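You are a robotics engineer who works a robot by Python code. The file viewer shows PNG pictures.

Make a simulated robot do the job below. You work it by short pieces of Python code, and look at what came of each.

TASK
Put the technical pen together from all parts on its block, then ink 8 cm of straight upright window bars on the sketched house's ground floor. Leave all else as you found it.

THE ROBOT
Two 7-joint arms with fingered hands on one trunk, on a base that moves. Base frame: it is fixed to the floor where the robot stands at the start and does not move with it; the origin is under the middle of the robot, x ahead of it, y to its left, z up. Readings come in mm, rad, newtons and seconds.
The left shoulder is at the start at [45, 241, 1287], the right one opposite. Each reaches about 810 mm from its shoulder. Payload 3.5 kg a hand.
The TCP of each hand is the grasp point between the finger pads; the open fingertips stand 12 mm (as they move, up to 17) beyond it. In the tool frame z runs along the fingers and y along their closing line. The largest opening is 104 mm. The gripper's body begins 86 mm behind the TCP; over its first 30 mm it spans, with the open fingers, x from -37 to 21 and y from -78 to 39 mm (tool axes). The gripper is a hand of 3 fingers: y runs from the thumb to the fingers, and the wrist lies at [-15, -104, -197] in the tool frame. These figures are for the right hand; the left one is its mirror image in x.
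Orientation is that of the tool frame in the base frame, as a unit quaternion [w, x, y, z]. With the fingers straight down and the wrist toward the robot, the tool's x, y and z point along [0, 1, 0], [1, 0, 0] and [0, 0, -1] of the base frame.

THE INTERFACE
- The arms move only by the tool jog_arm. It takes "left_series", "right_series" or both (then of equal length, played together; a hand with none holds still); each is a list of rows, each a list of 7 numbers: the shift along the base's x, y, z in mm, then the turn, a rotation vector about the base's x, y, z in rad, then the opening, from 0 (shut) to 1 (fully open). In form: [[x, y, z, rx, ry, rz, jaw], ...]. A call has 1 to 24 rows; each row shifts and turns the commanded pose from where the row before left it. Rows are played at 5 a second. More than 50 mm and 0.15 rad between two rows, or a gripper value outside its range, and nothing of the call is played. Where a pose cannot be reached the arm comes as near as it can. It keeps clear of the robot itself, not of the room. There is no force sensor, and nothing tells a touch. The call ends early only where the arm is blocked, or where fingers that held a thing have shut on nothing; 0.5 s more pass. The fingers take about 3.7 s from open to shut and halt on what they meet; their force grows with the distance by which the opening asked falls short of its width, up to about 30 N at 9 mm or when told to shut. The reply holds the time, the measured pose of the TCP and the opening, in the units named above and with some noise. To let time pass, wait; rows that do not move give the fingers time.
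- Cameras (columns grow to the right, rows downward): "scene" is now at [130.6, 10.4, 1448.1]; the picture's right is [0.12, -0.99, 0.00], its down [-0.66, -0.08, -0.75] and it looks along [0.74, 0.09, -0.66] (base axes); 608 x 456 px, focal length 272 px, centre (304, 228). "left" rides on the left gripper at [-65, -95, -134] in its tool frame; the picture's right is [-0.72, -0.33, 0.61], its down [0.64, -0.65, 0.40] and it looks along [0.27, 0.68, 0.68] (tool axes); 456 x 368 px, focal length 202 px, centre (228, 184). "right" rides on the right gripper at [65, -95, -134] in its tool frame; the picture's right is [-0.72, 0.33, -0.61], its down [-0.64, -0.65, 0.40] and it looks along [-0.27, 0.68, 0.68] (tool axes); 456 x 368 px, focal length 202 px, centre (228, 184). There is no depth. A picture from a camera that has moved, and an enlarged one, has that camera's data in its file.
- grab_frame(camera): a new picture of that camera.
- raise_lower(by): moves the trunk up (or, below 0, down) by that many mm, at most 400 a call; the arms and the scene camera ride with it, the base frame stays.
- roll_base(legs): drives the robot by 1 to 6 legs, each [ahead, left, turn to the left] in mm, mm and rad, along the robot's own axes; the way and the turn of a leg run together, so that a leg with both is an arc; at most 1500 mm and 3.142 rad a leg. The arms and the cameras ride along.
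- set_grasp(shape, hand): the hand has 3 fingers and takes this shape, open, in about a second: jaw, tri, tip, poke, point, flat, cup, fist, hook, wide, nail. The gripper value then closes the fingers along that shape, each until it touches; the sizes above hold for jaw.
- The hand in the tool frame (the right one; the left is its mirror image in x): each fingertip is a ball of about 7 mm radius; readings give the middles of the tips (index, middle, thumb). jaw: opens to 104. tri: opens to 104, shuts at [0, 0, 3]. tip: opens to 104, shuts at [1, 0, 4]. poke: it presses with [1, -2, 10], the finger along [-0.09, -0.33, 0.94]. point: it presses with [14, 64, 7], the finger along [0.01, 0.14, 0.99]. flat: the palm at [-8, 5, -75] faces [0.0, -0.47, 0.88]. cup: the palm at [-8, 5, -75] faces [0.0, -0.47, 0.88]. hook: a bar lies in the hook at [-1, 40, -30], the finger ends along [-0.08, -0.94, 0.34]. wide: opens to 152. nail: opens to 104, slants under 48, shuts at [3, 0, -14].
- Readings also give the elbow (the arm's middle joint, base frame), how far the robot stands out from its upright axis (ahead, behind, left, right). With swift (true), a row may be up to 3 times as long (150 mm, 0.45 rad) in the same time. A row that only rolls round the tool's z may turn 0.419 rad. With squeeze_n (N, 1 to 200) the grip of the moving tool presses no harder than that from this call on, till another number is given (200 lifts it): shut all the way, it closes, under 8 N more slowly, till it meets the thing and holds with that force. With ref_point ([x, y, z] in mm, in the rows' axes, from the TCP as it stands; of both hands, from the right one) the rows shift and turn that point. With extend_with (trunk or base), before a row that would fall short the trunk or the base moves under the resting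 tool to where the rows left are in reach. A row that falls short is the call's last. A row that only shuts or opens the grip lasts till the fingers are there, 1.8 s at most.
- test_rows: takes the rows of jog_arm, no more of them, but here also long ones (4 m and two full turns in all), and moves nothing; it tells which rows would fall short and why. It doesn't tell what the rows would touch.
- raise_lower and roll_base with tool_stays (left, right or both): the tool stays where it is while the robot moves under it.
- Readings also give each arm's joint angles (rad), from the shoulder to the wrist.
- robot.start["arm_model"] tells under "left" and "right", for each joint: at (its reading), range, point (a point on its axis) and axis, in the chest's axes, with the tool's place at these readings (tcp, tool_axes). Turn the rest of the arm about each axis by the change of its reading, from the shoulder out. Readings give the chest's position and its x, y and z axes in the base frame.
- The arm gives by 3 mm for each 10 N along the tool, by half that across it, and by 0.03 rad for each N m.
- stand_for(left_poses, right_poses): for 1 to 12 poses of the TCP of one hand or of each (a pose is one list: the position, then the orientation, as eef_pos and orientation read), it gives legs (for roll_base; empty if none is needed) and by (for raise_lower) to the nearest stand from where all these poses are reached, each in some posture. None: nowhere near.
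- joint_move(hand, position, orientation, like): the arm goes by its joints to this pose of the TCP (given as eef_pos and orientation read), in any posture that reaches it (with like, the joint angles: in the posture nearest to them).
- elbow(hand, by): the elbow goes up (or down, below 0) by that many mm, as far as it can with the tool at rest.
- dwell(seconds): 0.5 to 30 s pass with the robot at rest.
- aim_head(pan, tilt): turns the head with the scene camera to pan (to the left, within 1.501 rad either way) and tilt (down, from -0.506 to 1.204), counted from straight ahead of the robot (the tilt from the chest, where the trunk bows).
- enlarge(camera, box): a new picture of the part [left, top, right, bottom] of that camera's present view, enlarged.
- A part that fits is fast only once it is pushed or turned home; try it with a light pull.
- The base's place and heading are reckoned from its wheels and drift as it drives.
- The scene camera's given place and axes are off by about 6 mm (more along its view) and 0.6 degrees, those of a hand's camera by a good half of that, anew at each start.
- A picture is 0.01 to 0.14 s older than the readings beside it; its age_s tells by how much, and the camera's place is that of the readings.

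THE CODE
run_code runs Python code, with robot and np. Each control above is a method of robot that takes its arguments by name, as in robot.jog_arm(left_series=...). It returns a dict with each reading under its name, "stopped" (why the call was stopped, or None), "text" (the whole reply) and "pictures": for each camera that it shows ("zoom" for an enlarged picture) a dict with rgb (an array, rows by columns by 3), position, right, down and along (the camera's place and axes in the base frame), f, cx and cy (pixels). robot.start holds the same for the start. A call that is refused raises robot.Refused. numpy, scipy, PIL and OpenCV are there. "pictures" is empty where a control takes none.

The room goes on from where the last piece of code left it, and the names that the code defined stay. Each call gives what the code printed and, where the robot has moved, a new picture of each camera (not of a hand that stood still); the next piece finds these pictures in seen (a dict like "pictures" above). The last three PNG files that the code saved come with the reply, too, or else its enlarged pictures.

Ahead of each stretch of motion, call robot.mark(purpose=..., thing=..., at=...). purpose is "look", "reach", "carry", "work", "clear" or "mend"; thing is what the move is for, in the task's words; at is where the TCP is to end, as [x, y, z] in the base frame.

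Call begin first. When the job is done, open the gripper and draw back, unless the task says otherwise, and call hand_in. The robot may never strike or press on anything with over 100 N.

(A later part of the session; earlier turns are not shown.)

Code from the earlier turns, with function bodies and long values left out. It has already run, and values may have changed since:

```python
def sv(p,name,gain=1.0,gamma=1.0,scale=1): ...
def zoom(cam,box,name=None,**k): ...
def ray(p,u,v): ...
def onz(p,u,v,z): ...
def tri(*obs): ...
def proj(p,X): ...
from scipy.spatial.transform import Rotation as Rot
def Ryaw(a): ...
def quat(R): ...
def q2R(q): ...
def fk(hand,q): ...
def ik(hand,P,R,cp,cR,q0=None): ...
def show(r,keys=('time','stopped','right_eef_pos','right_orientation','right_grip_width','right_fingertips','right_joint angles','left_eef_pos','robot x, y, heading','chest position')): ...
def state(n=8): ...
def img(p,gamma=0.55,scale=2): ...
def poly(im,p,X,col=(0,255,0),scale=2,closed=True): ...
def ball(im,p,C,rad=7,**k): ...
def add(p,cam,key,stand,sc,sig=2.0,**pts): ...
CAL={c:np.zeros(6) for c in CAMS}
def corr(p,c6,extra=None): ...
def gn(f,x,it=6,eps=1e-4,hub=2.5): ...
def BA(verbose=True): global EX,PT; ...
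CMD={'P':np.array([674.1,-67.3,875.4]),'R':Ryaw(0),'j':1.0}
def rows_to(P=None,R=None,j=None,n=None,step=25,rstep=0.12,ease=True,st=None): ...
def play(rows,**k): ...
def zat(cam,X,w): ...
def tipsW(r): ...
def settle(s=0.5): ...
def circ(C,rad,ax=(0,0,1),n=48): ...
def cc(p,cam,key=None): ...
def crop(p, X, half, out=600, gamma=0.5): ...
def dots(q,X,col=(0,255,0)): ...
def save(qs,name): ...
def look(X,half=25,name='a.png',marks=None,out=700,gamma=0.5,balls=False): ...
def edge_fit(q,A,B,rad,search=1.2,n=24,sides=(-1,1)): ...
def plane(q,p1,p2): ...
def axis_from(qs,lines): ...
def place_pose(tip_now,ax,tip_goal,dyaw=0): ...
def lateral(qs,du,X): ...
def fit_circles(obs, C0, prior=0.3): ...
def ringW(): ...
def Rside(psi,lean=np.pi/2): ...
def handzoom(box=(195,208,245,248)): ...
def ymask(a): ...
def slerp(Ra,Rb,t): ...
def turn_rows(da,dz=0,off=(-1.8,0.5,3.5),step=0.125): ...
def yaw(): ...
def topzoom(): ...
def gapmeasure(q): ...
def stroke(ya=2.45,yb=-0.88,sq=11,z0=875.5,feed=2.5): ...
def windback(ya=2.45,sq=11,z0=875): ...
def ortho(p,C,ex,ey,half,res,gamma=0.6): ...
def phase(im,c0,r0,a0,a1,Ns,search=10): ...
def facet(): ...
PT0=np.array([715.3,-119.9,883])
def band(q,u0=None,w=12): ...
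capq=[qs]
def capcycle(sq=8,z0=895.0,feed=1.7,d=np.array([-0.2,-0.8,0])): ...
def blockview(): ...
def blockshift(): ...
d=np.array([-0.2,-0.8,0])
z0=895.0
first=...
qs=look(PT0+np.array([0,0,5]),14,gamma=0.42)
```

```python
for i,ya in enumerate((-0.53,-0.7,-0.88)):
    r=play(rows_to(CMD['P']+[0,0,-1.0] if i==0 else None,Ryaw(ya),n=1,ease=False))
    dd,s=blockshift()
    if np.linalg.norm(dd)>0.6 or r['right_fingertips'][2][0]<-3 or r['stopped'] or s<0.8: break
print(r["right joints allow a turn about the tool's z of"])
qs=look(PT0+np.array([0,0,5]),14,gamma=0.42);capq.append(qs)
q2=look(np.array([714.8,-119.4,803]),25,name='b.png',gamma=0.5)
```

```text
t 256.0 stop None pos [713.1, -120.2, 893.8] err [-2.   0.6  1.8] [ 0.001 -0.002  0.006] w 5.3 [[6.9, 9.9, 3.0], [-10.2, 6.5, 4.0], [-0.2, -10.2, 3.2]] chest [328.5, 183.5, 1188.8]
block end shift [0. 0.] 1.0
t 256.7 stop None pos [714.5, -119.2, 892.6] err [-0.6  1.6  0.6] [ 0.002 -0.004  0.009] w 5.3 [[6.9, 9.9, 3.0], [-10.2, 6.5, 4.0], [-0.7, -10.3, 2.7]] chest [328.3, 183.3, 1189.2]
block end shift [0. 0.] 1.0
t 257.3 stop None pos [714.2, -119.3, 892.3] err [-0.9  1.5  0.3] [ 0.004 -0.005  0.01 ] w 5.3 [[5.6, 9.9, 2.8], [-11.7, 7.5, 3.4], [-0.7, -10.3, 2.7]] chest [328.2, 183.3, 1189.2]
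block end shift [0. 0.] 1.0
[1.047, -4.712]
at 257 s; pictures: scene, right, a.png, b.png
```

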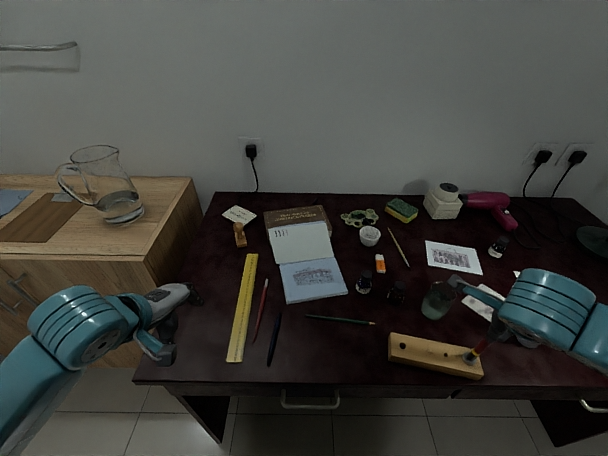

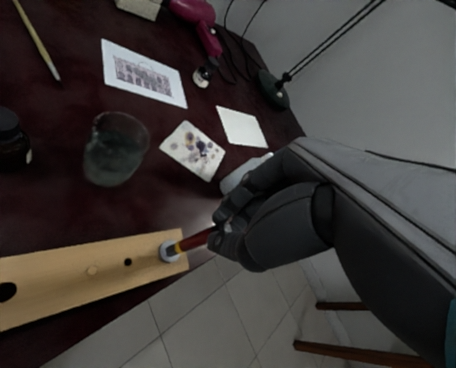

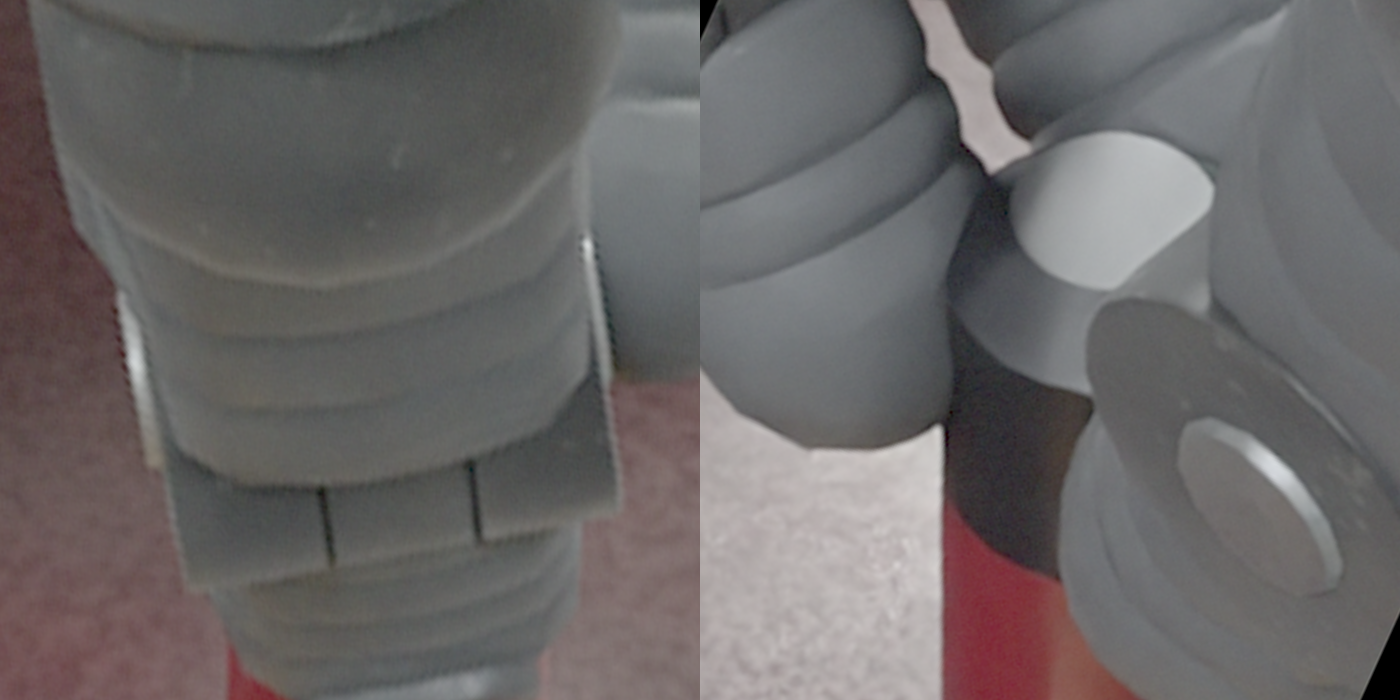

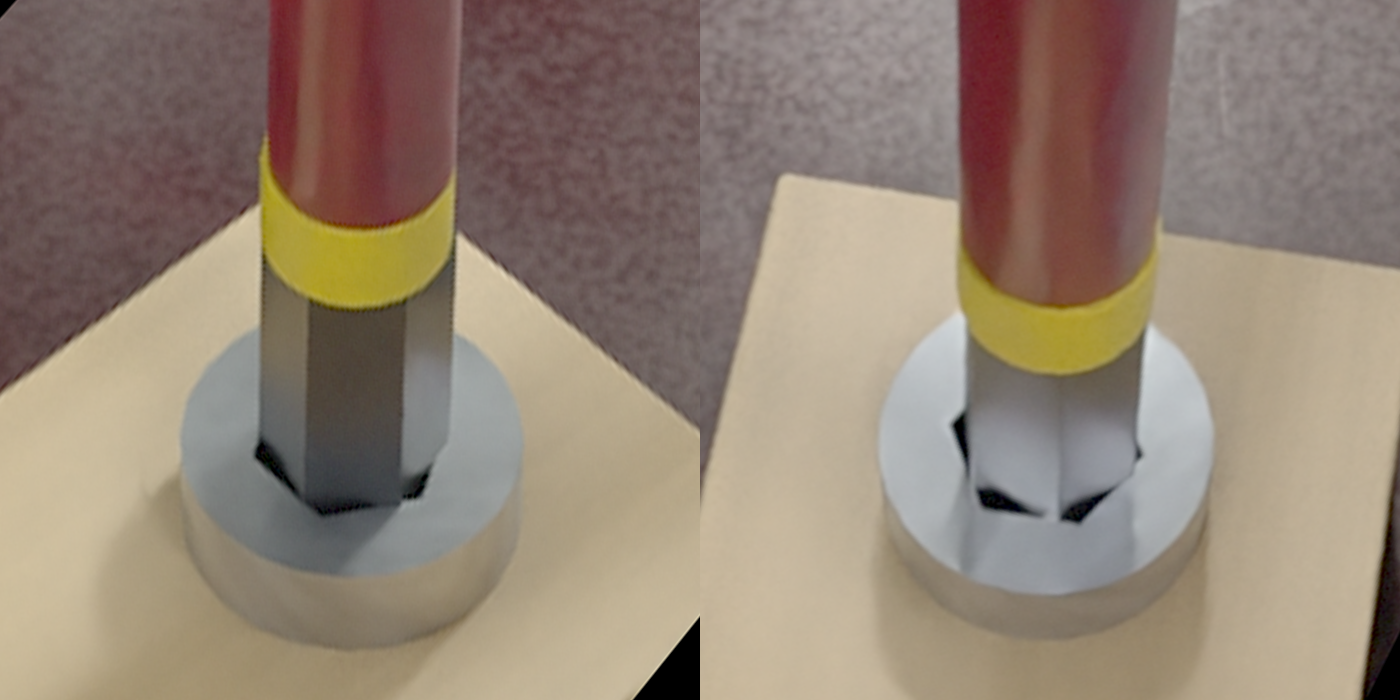

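```python
r=play(rows_to(None,Ryaw(-1.02),n=1,ease=False))
dd,s=blockshift()
q2=look(np.array([714.8,-119.4,803]),25,name='b.png',gamma=0.5)
```

```text
t 258.0 stop None pos [713.7, -118.8, 890.5] err [-1.4  2.  -1.5] [ 0.001 -0.002  0.007] w 4.7 [[4.4, 7.8, 3.1], [-11.7, 7.5, 3.4], [3.5, -9.9, 2.9]] chest [329.2, 182.9, 1189.0]
block end shift [0. 0.] 1.0
at 258 s; pictures: scene, right, b.png
```

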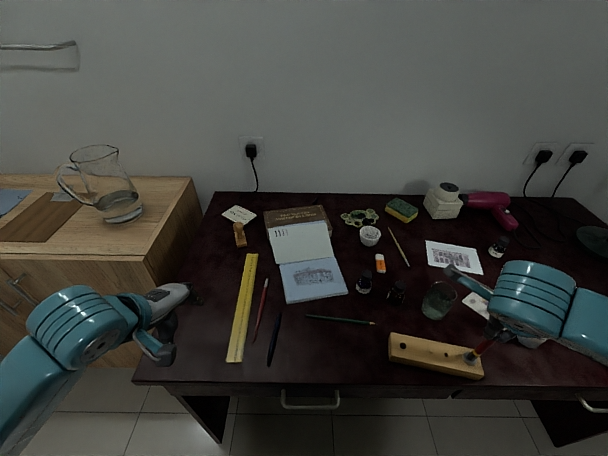

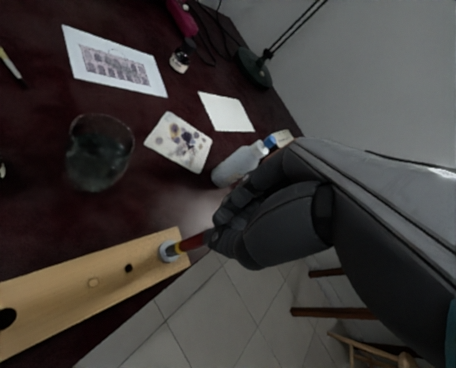

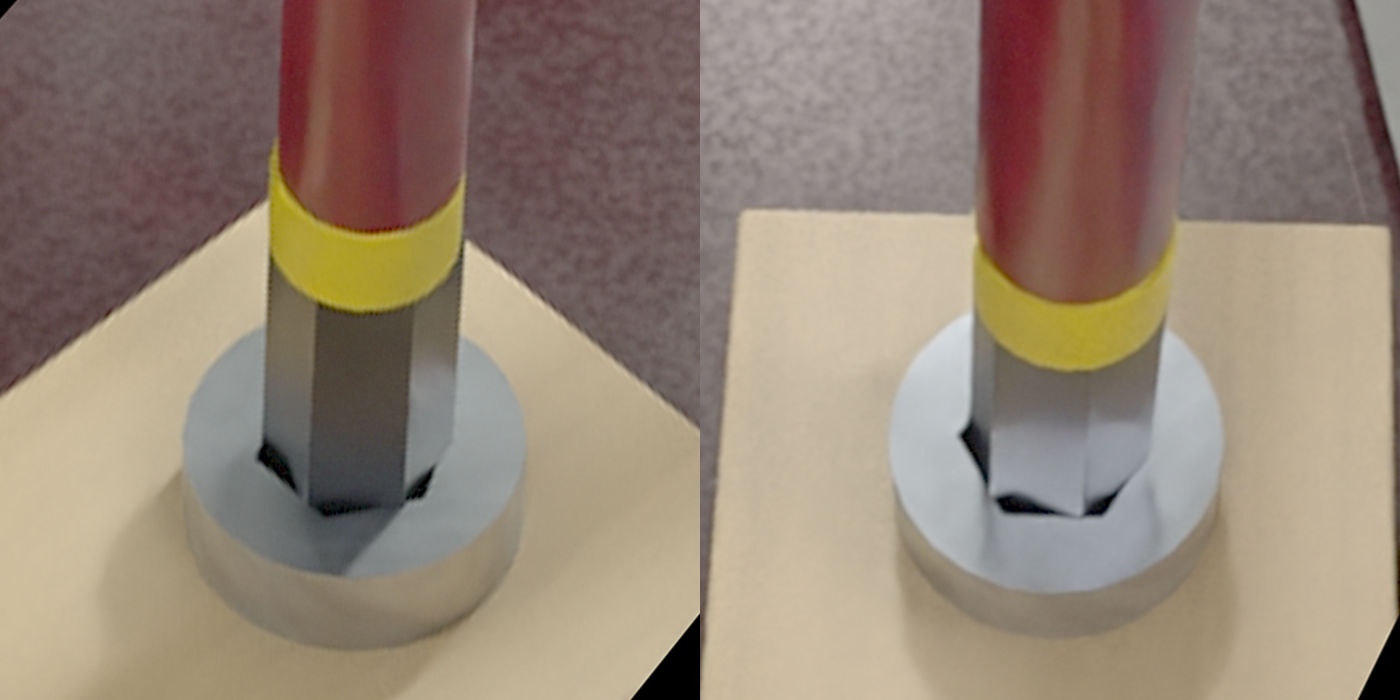

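```python
r=play(rows_to(CMD['P']+[0,0,1.0],None,0.06,n=1)+rows_to(j=0.2,n=1)+rows_to(None,Ryaw(0.1),n=4,ease=False)+rows_to(None,Ryaw(1.08),0.17,n=3,ease=False)+rows_to(np.array([715.3,-120.3,893.5]),Ryaw(1.2),0.15,n=1))
dd,s=blockshift()
qs=look(PT0+np.array([0,0,5]),14,gamma=0.42,balls=True);capq.append(qs)
q2=look(np.array([714.8,-119.4,803]),25,name='b.png',gamma=0.5)
q3=look(PT0+np.array([0,0,55]),75,name='c.png',gamma=0.42,marks=[PT0+np.array([0,0,z]) for z in (15,35,55,75,85,95)])
```

```text
t 261.1 stop None pos [715.0, -118.9, 893.3] err [-0.3  1.4 -0.2] [ 0.006 -0.003  0.005] w 15.6 [[5.9, 14.5, 3.9], [-10.7, 15.1, 4.2], [-0.2, -14.5, 3.6]] chest [329.2, 182.9, 1189.4]
block end shift [0. 0.] 1.0
at 261 s; pictures: scene, right, a.png, b.png, c.png
```

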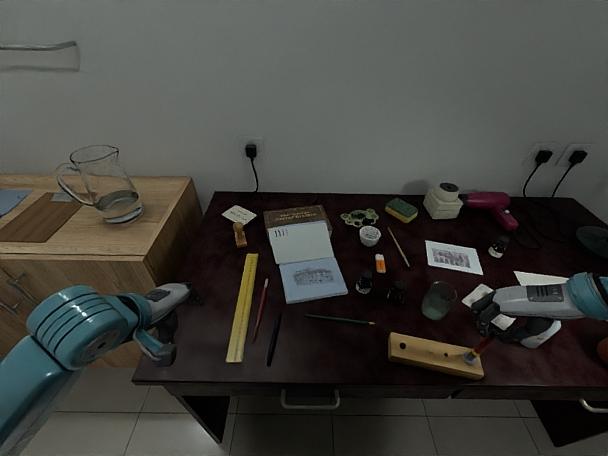

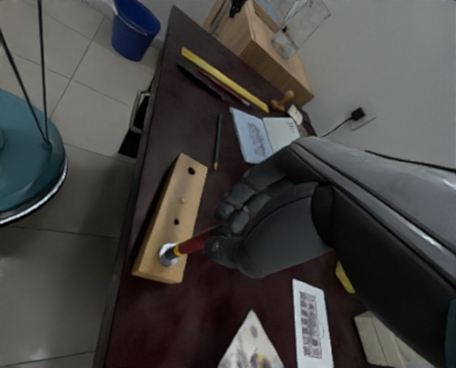

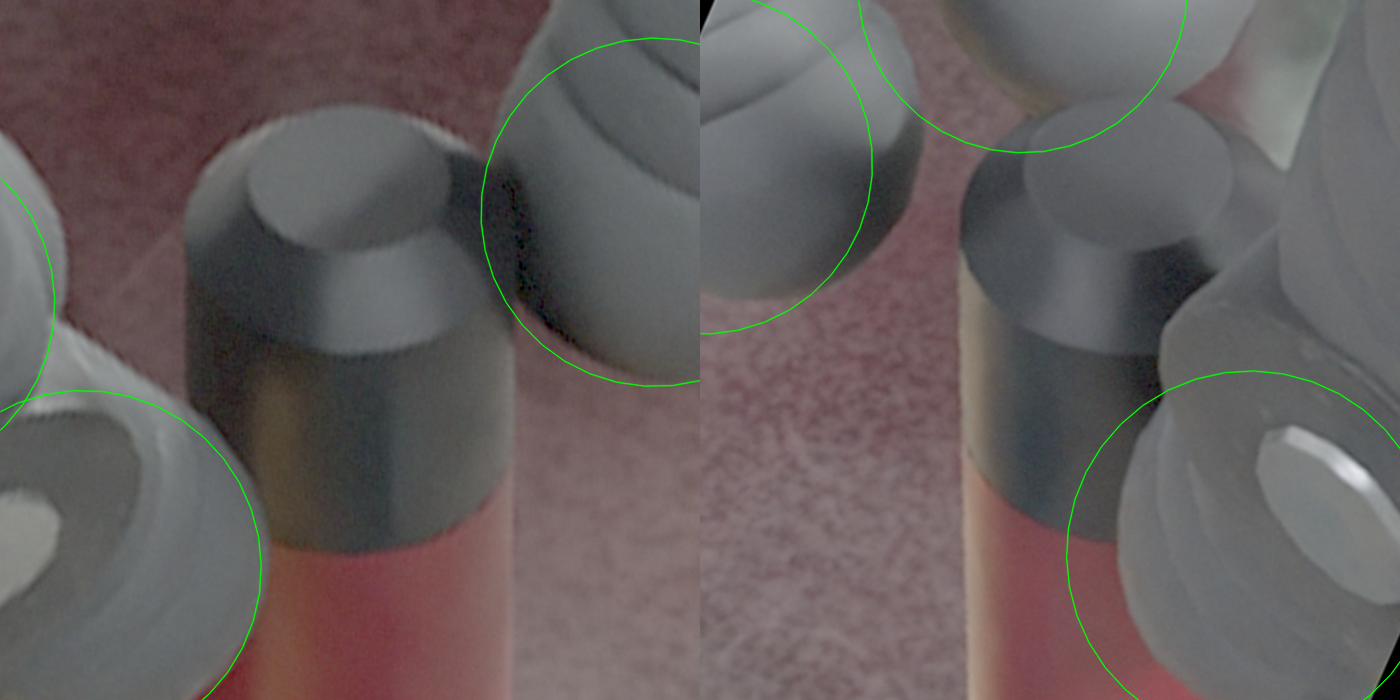

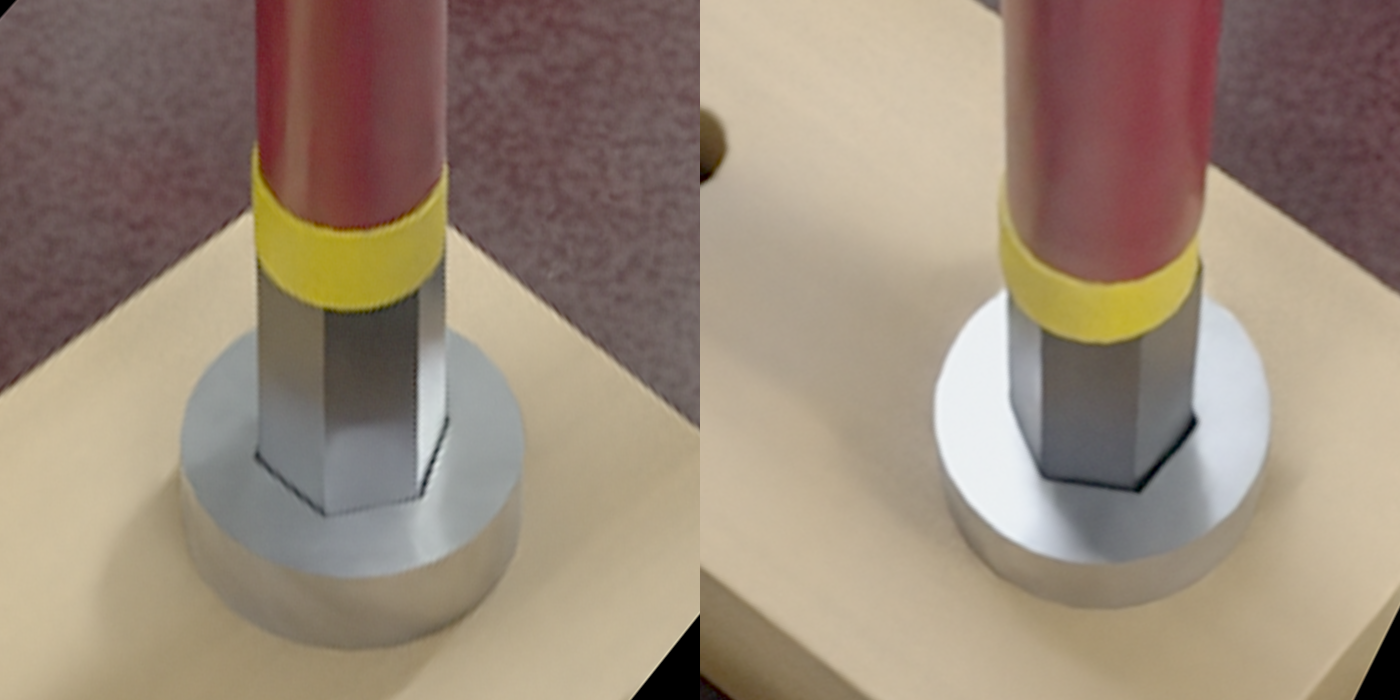

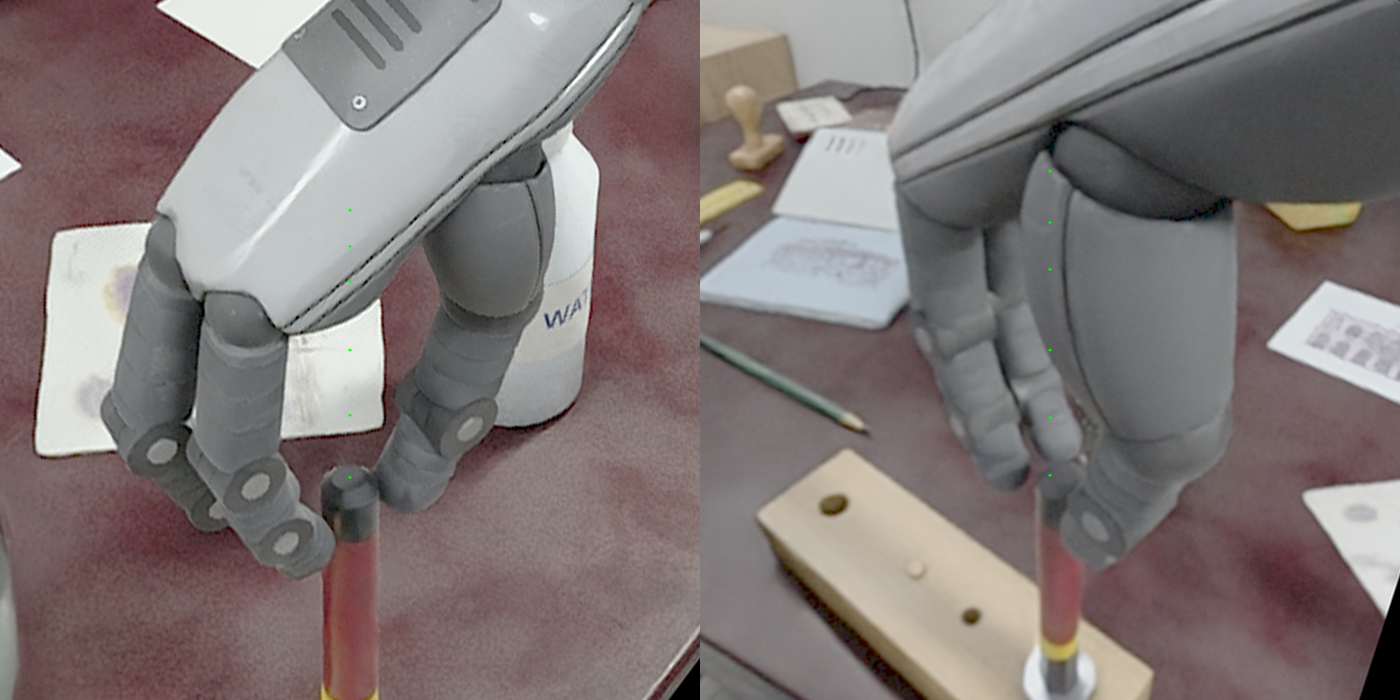

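```python
r=play(rows_to(np.array([714.9,-121.2,893.0]),None,0.13,n=1)+rows_to(j=0,n=1),squeeze_n=11)
hx=[]
for ya in (1.0,0.8,0.65,0.5):
    r=play(rows_to(None,Ryaw(ya),n=1,ease=False))
    dd,s=blockshift()
    q2=look(np.array([714.8,-119.4,797]),14,name='b.png',gamma=0.5,out=350);hx.append(q2[0])
    if np.linalg.norm(dd)>0.6 or r['right_fingertips'][2][0]<-3 or r['stopped'] or s<0.8: break
save(hx,'b.png')
qs=look(PT0+np.array([0,0,5]),14,gamma=0.42)
```

```text
t 262.7 stop None pos [713.5, -119.0, 890.5] err [-1.4  2.2 -2.5] [ 0.004 -0.003  0.003] w 4.1 [[6.3, 10.1, 4.4], [-11.4, 10.1, 4.9], [0.1, -10.4, 3.7]] chest [329.2, 182.8, 1189.4]
t 263.4 stop None pos [713.7, -118.8, 890.2] err [-1.2  2.4 -2.8] [-0.001  0.002  0.001] w 5.1 [[5.5, 8.9, 3.9], [-11.4, 10.1, 4.9], [-0.6, -8.8, 2.9]] chest [329.3, 182.8, 1189.4]
block end shift [0. 0.] 1.0
t 264.1 stop None pos [713.7, -118.6, 890.0] err [-1.2  2.6 -3. ] [-0.001  0.003  0.005] w 5.6 [[6.1, 9.2, 3.0], [-11.4, 10.1, 4.9], [-1.3, -10.1, 2.9]] chest [329.3, 182.8, 1189.4]
block end shift [0. 0.] 1.0
t 265.1 stop None pos [713.4, -119.0, 890.4] err [-1.5  2.2 -2.6] [-0.003 -0.001  0.008] w 5.0 [[6.2, 8.8, 4.1], [-11.3, 11.3, 4.5], [-1.7, -9.3, 2.2]] chest [329.3, 182.8, 1189.4]
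block end shift [0. 0.] 1.0
t 265.8 stop None pos [713.8, -118.8, 890.6] err [-1.1  2.4 -2.4] [0.    0.    0.003] w 4.8 [[6.5, 8.0, 3.4], [-11.3, 11.3, 4.5], [-1.7, -9.3, 2.2]] chest [329.4, 182.8, 1189.4]
block end shift [0. 0.] 1.0
at 266 s; pictures: scene, right, b.png, a.png
```

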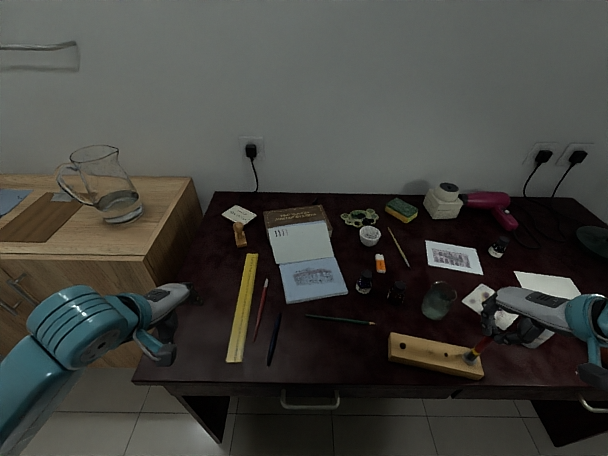

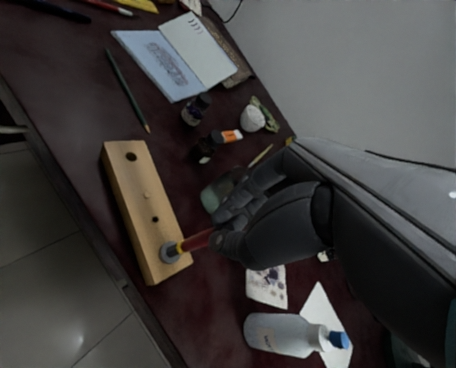

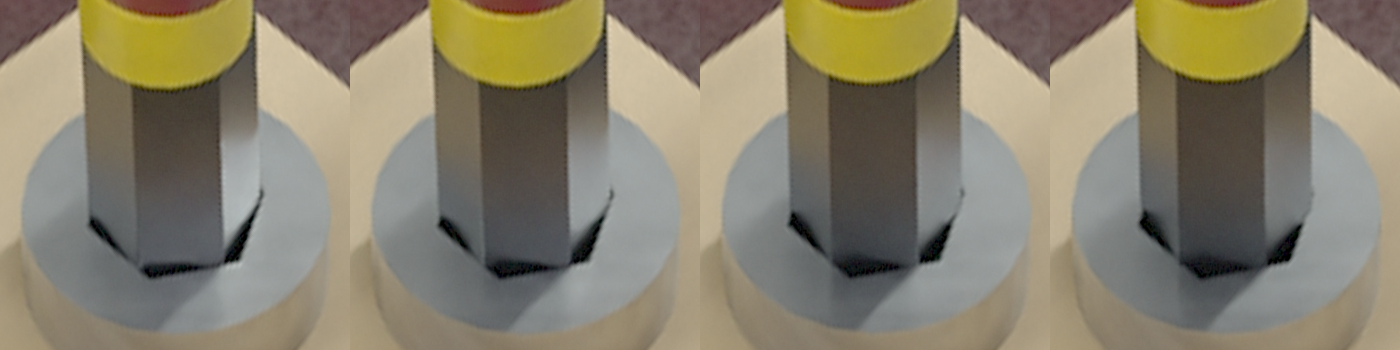

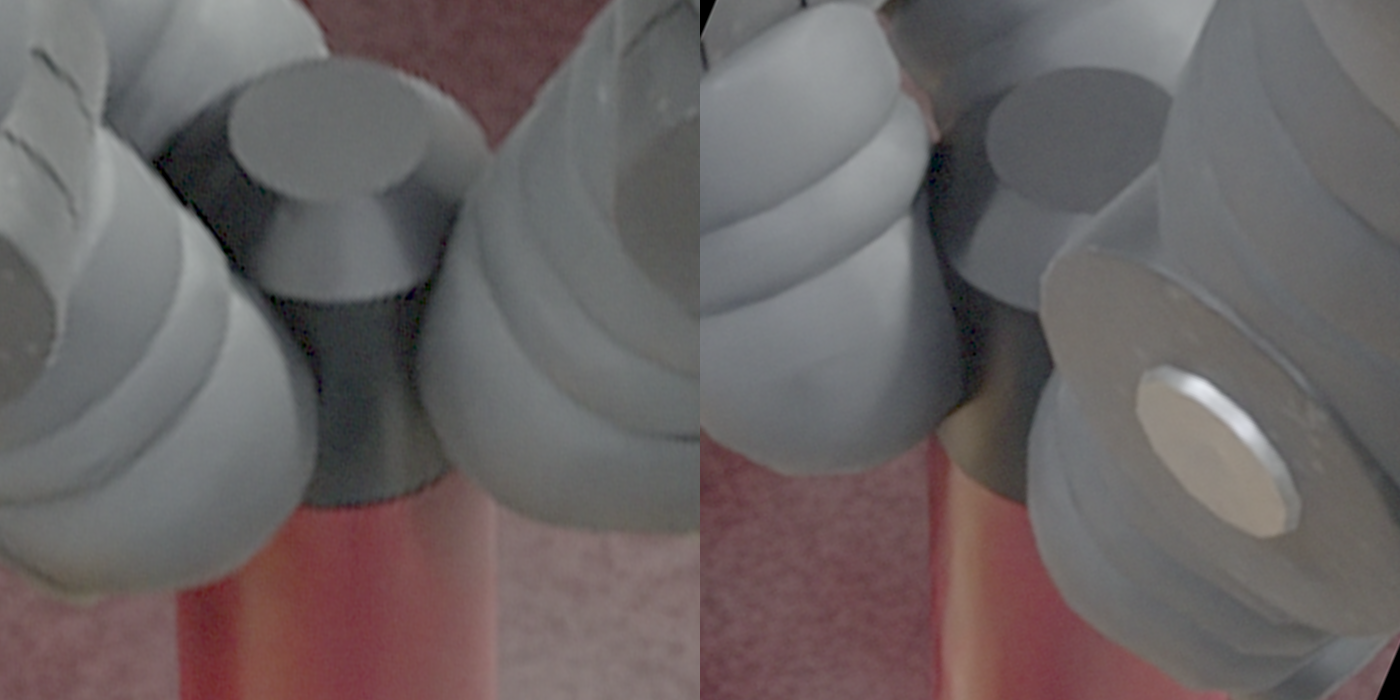

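```python
TH=np.radians(15)
def Rw(a,th=TH):
    R=Ryaw(a)
    # pen 'up' in tool frame = (0,sin th,-cos th)
    for sgn in (1,-1):
        Q=R@Rot.from_rotvec([sgn*th,0,0]).as_matrix()
        if np.allclose(Q@np.array([0,np.sin(th),-np.cos(th)]),[0,0,1],atol=1e-6): return Q
OFF=np.array([-1.0,0.5,3.3])
def gp(z,a,xy=(715.1,-119.7)):
    R=Rw(a);return np.r_[xy,z]-R@OFF,R
st=dict(CMD);P,R=gp(826,0.7)
rows=rows_to(P,R,0.25,n=4,st=st)+rows_to(P+[0,0,70],None,n=2,st=st)+rows_to([780,120,895],Rw(0.6),n=2,st=st)+rows_to([885,245,815],Rw(0.5),n=2,st=st)+rows_to([915,160,815],Rw(0.5),n=2,st=st)
t=robot.test_rows(right_series=rows);print(t['text'])
p=zoom('scene',[286,258,340,298]);sk0=corr(p,CAL['scene'])
az=np.radians(18.4);EY=np.array([np.cos(az),np.sin(az),0]);EX=np.array([np.sin(az),-np.cos(az),0])
C0=np.array([895.2,199,758.7])
o=ortho(sk0,C0+EY*12,EX,EY,(70,42),10,gamma=1)
o=np.clip((o-np.percentile(o,1))/(np.percentile(o,99)-np.percentile(o,1))*255,0,255).astype(np.uint8)
from PIL import Image
Image.fromarray(o).save('a.png')
p=zoom('scene',[262,218,352,308]);Image.fromarray(((p['rgb']/255)**0.7*255).astype(np.uint8)).resize((912,912),Image.LANCZOS).save('b.png')
```

```text
every row is in reach
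right fingertips at the last pose, as now bent (base frame): [[919.0, 170.0, 812.0], [930.0, 157.0, 813.0], [908.0, 156.0, 808.0]]
at 266 s; pictures: scene, a.png, b.png
```

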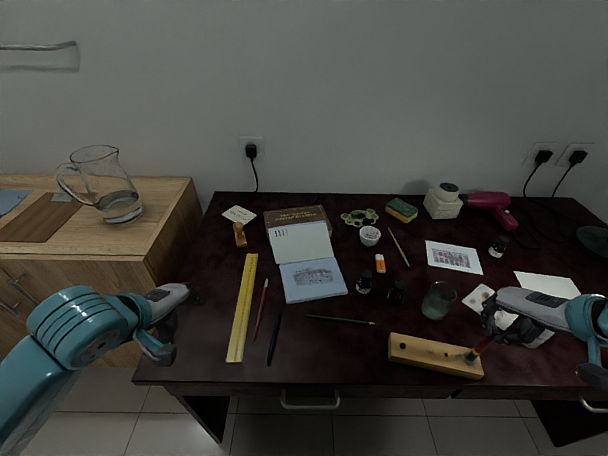

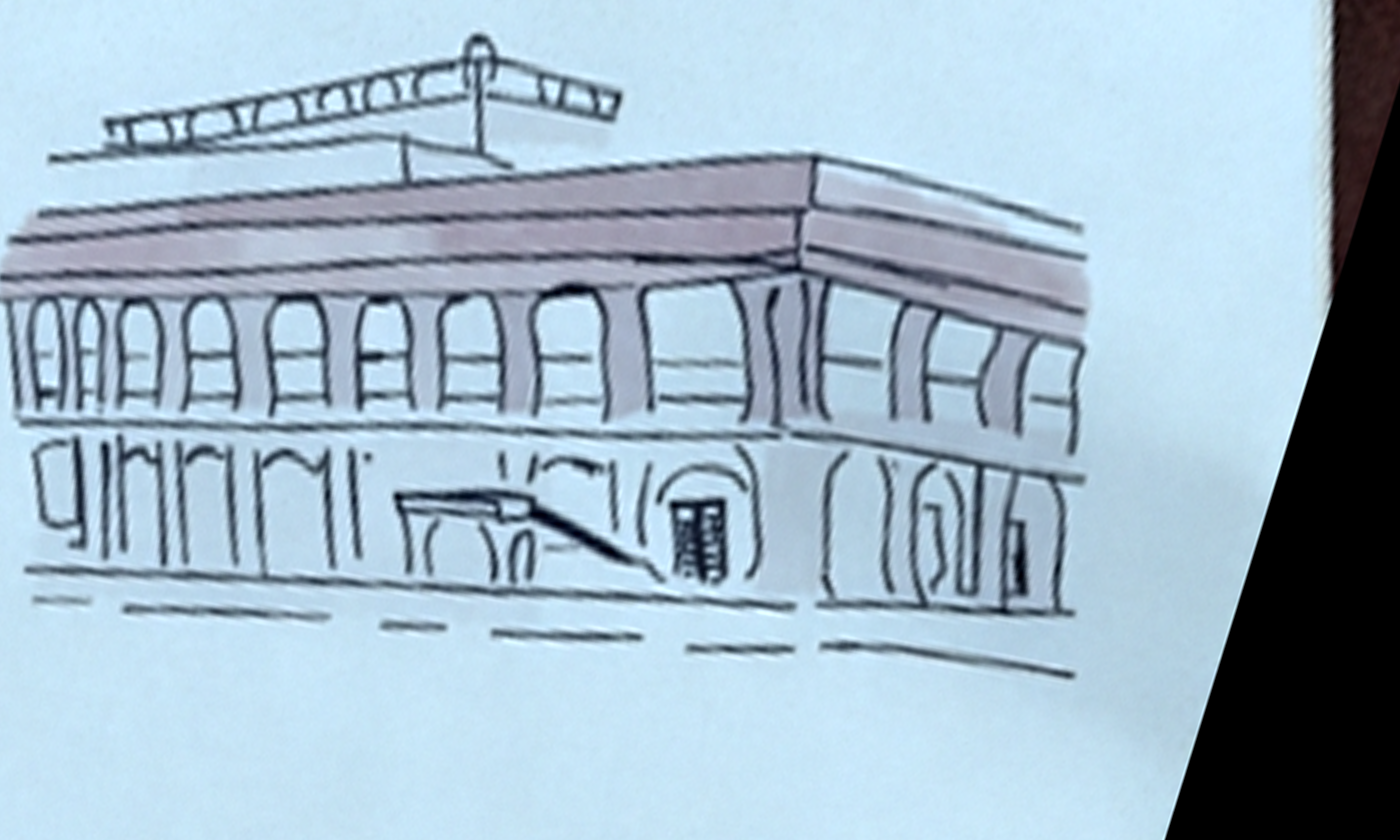

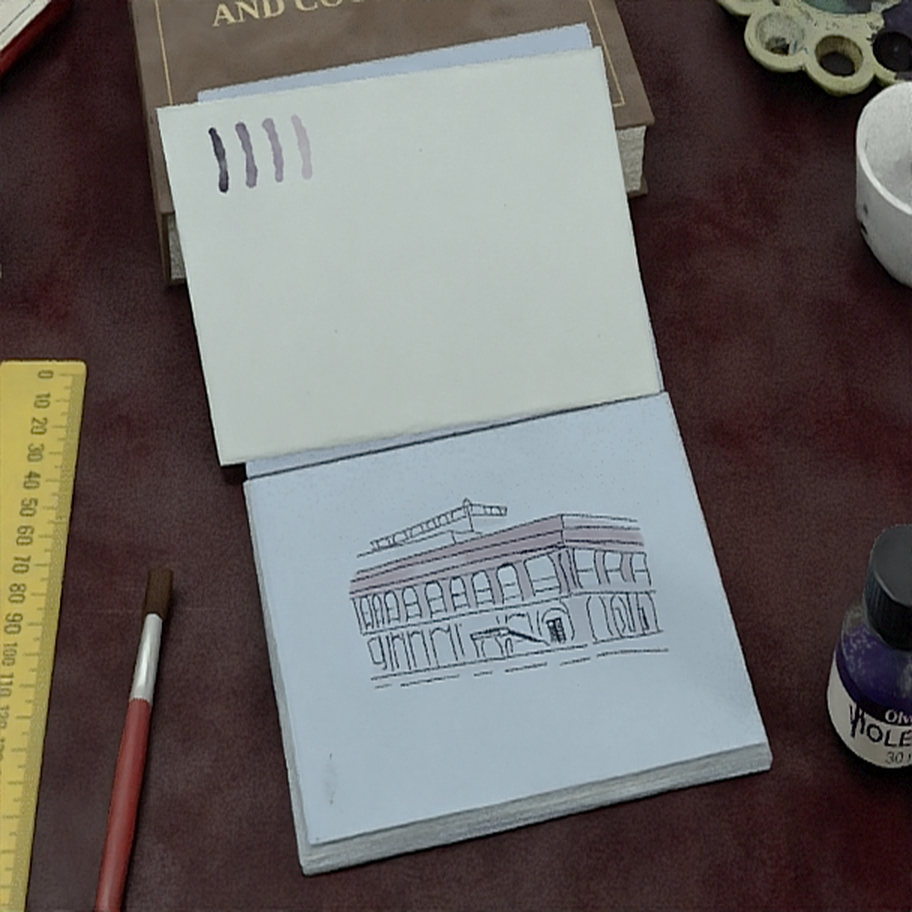

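```python
P,R=gp(826,0.7)
robot.mark(purpose='reach',thing='technical pen, low on its barrel',at=[float(x) for x in P])
P1,R1=gp(838,0.7,(715.3,-120.3))
r=play(rows_to(None,None,0.06,n=1)+rows_to(j=0.22,n=1)+rows_to(P1,R1,0.2,n=6))
qs=look(np.array([715,-119.7,830]),25,gamma=0.42,balls=True)
q3=look(np.array([715,-119.7,850]),75,name='c.png',gamma=0.42,marks=[PT0+np.array([0,0,z]) for z in (0,15,25)])
```

```text
t 268.6 stop None pos [713.5, -118.3, 839.3] err [-0.1  2.1 -1.8] [-0.001  0.     0.   ] w 21.2 [[6.0, 16.5, 3.5], [-11.5, 18.6, 4.1], [-1.1, -18.4, 3.5]] chest [329.2, 182.8, 1189.4]
at 269 s; pictures: scene, right, a.png, c.png
```

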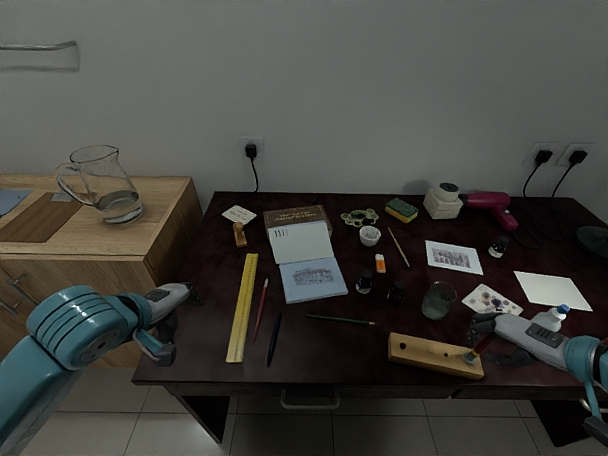

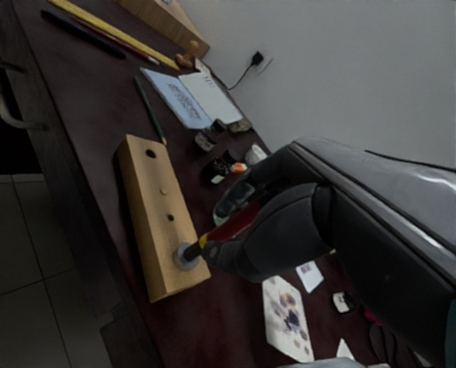

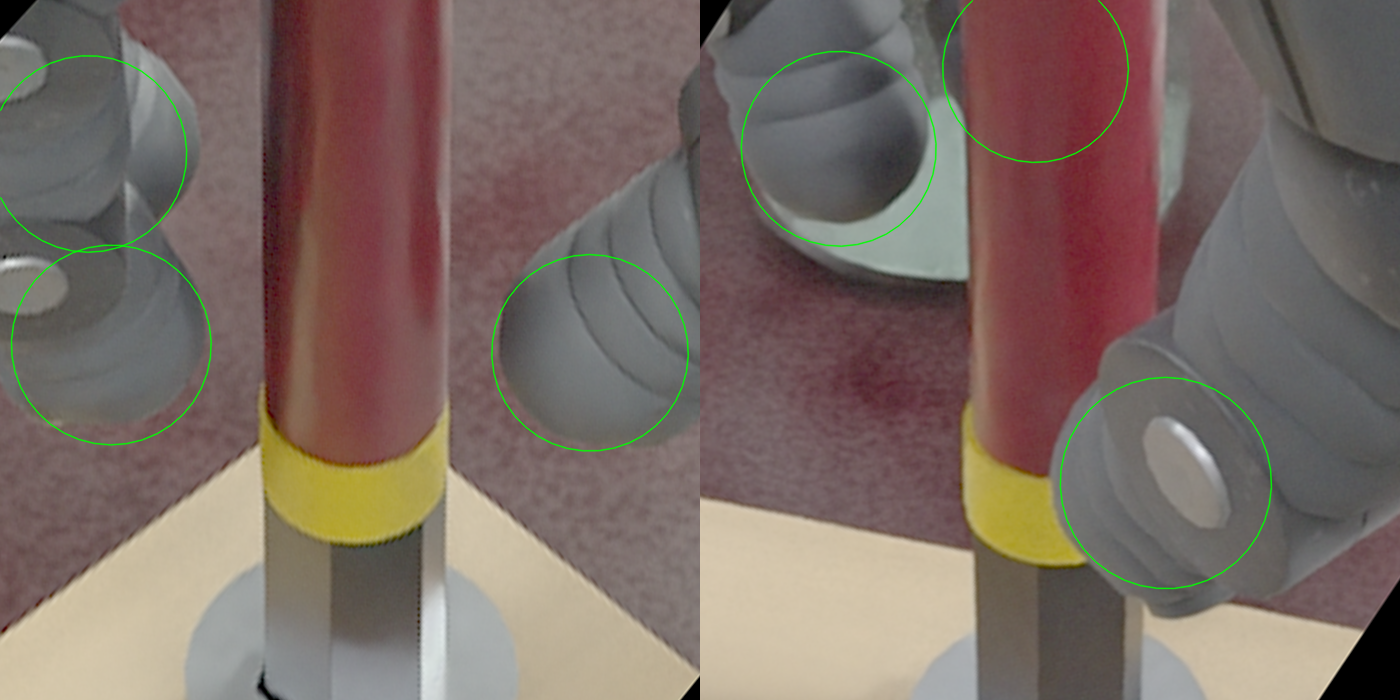

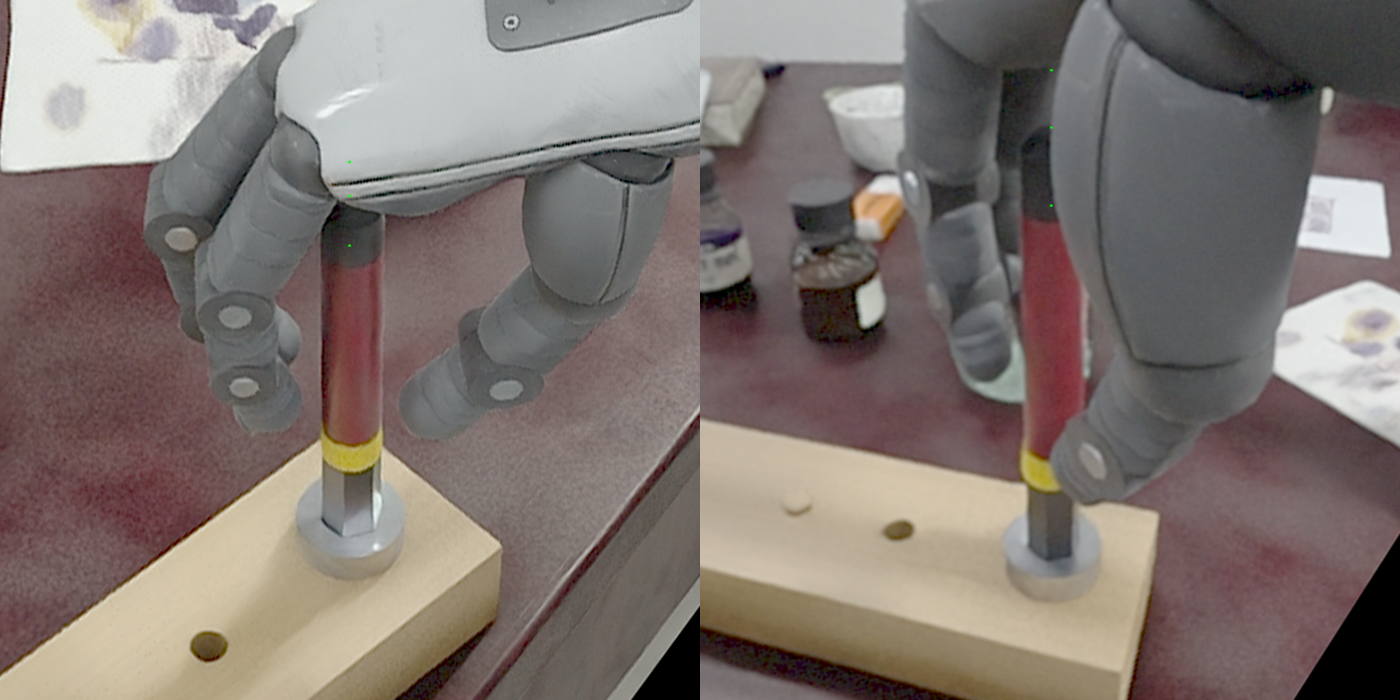

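```python
qa=look(np.array([714.8,-119.4,803]),20,name='b.png',gamma=0.5)
P1,R1=gp(829.0,0.7,(715.3,-121.6))
r=play(rows_to(P1,R1,0.16,n=2))
print('pinch',np.array(r['right_eef_pos'])+q2R(r['right_orientation'])@OFF)
qb=look(np.array([714.8,-119.4,803]),20,name='b.png',gamma=0.5);save([qa[0],qb[0]],'b.png')
qs=look(np.array([715,-119.7,826]),25,gamma=0.42,balls=True)
q3=look(PT0+np.array([0,0,10]),25,name='c.png',gamma=0.35,marks=[PT0+np.array([0,0,z]) for z in (0,15,25)])
```

```text
t 269.5 stop None pos [712.5, -121.8, 831.3] err [-1.1 -0.1 -0.8] [-0.002  0.001  0.   ] w 17.0 [[6.1, 13.8, 2.6], [-11.7, 14.6, 3.4], [0.1, -13.4, 2.5]] chest [329.2, 182.8, 1189.4]
pinch [ 714.16320502 -121.7105214   828.23964991]
at 270 s; pictures: scene, right, b.png, a.png, c.png
```

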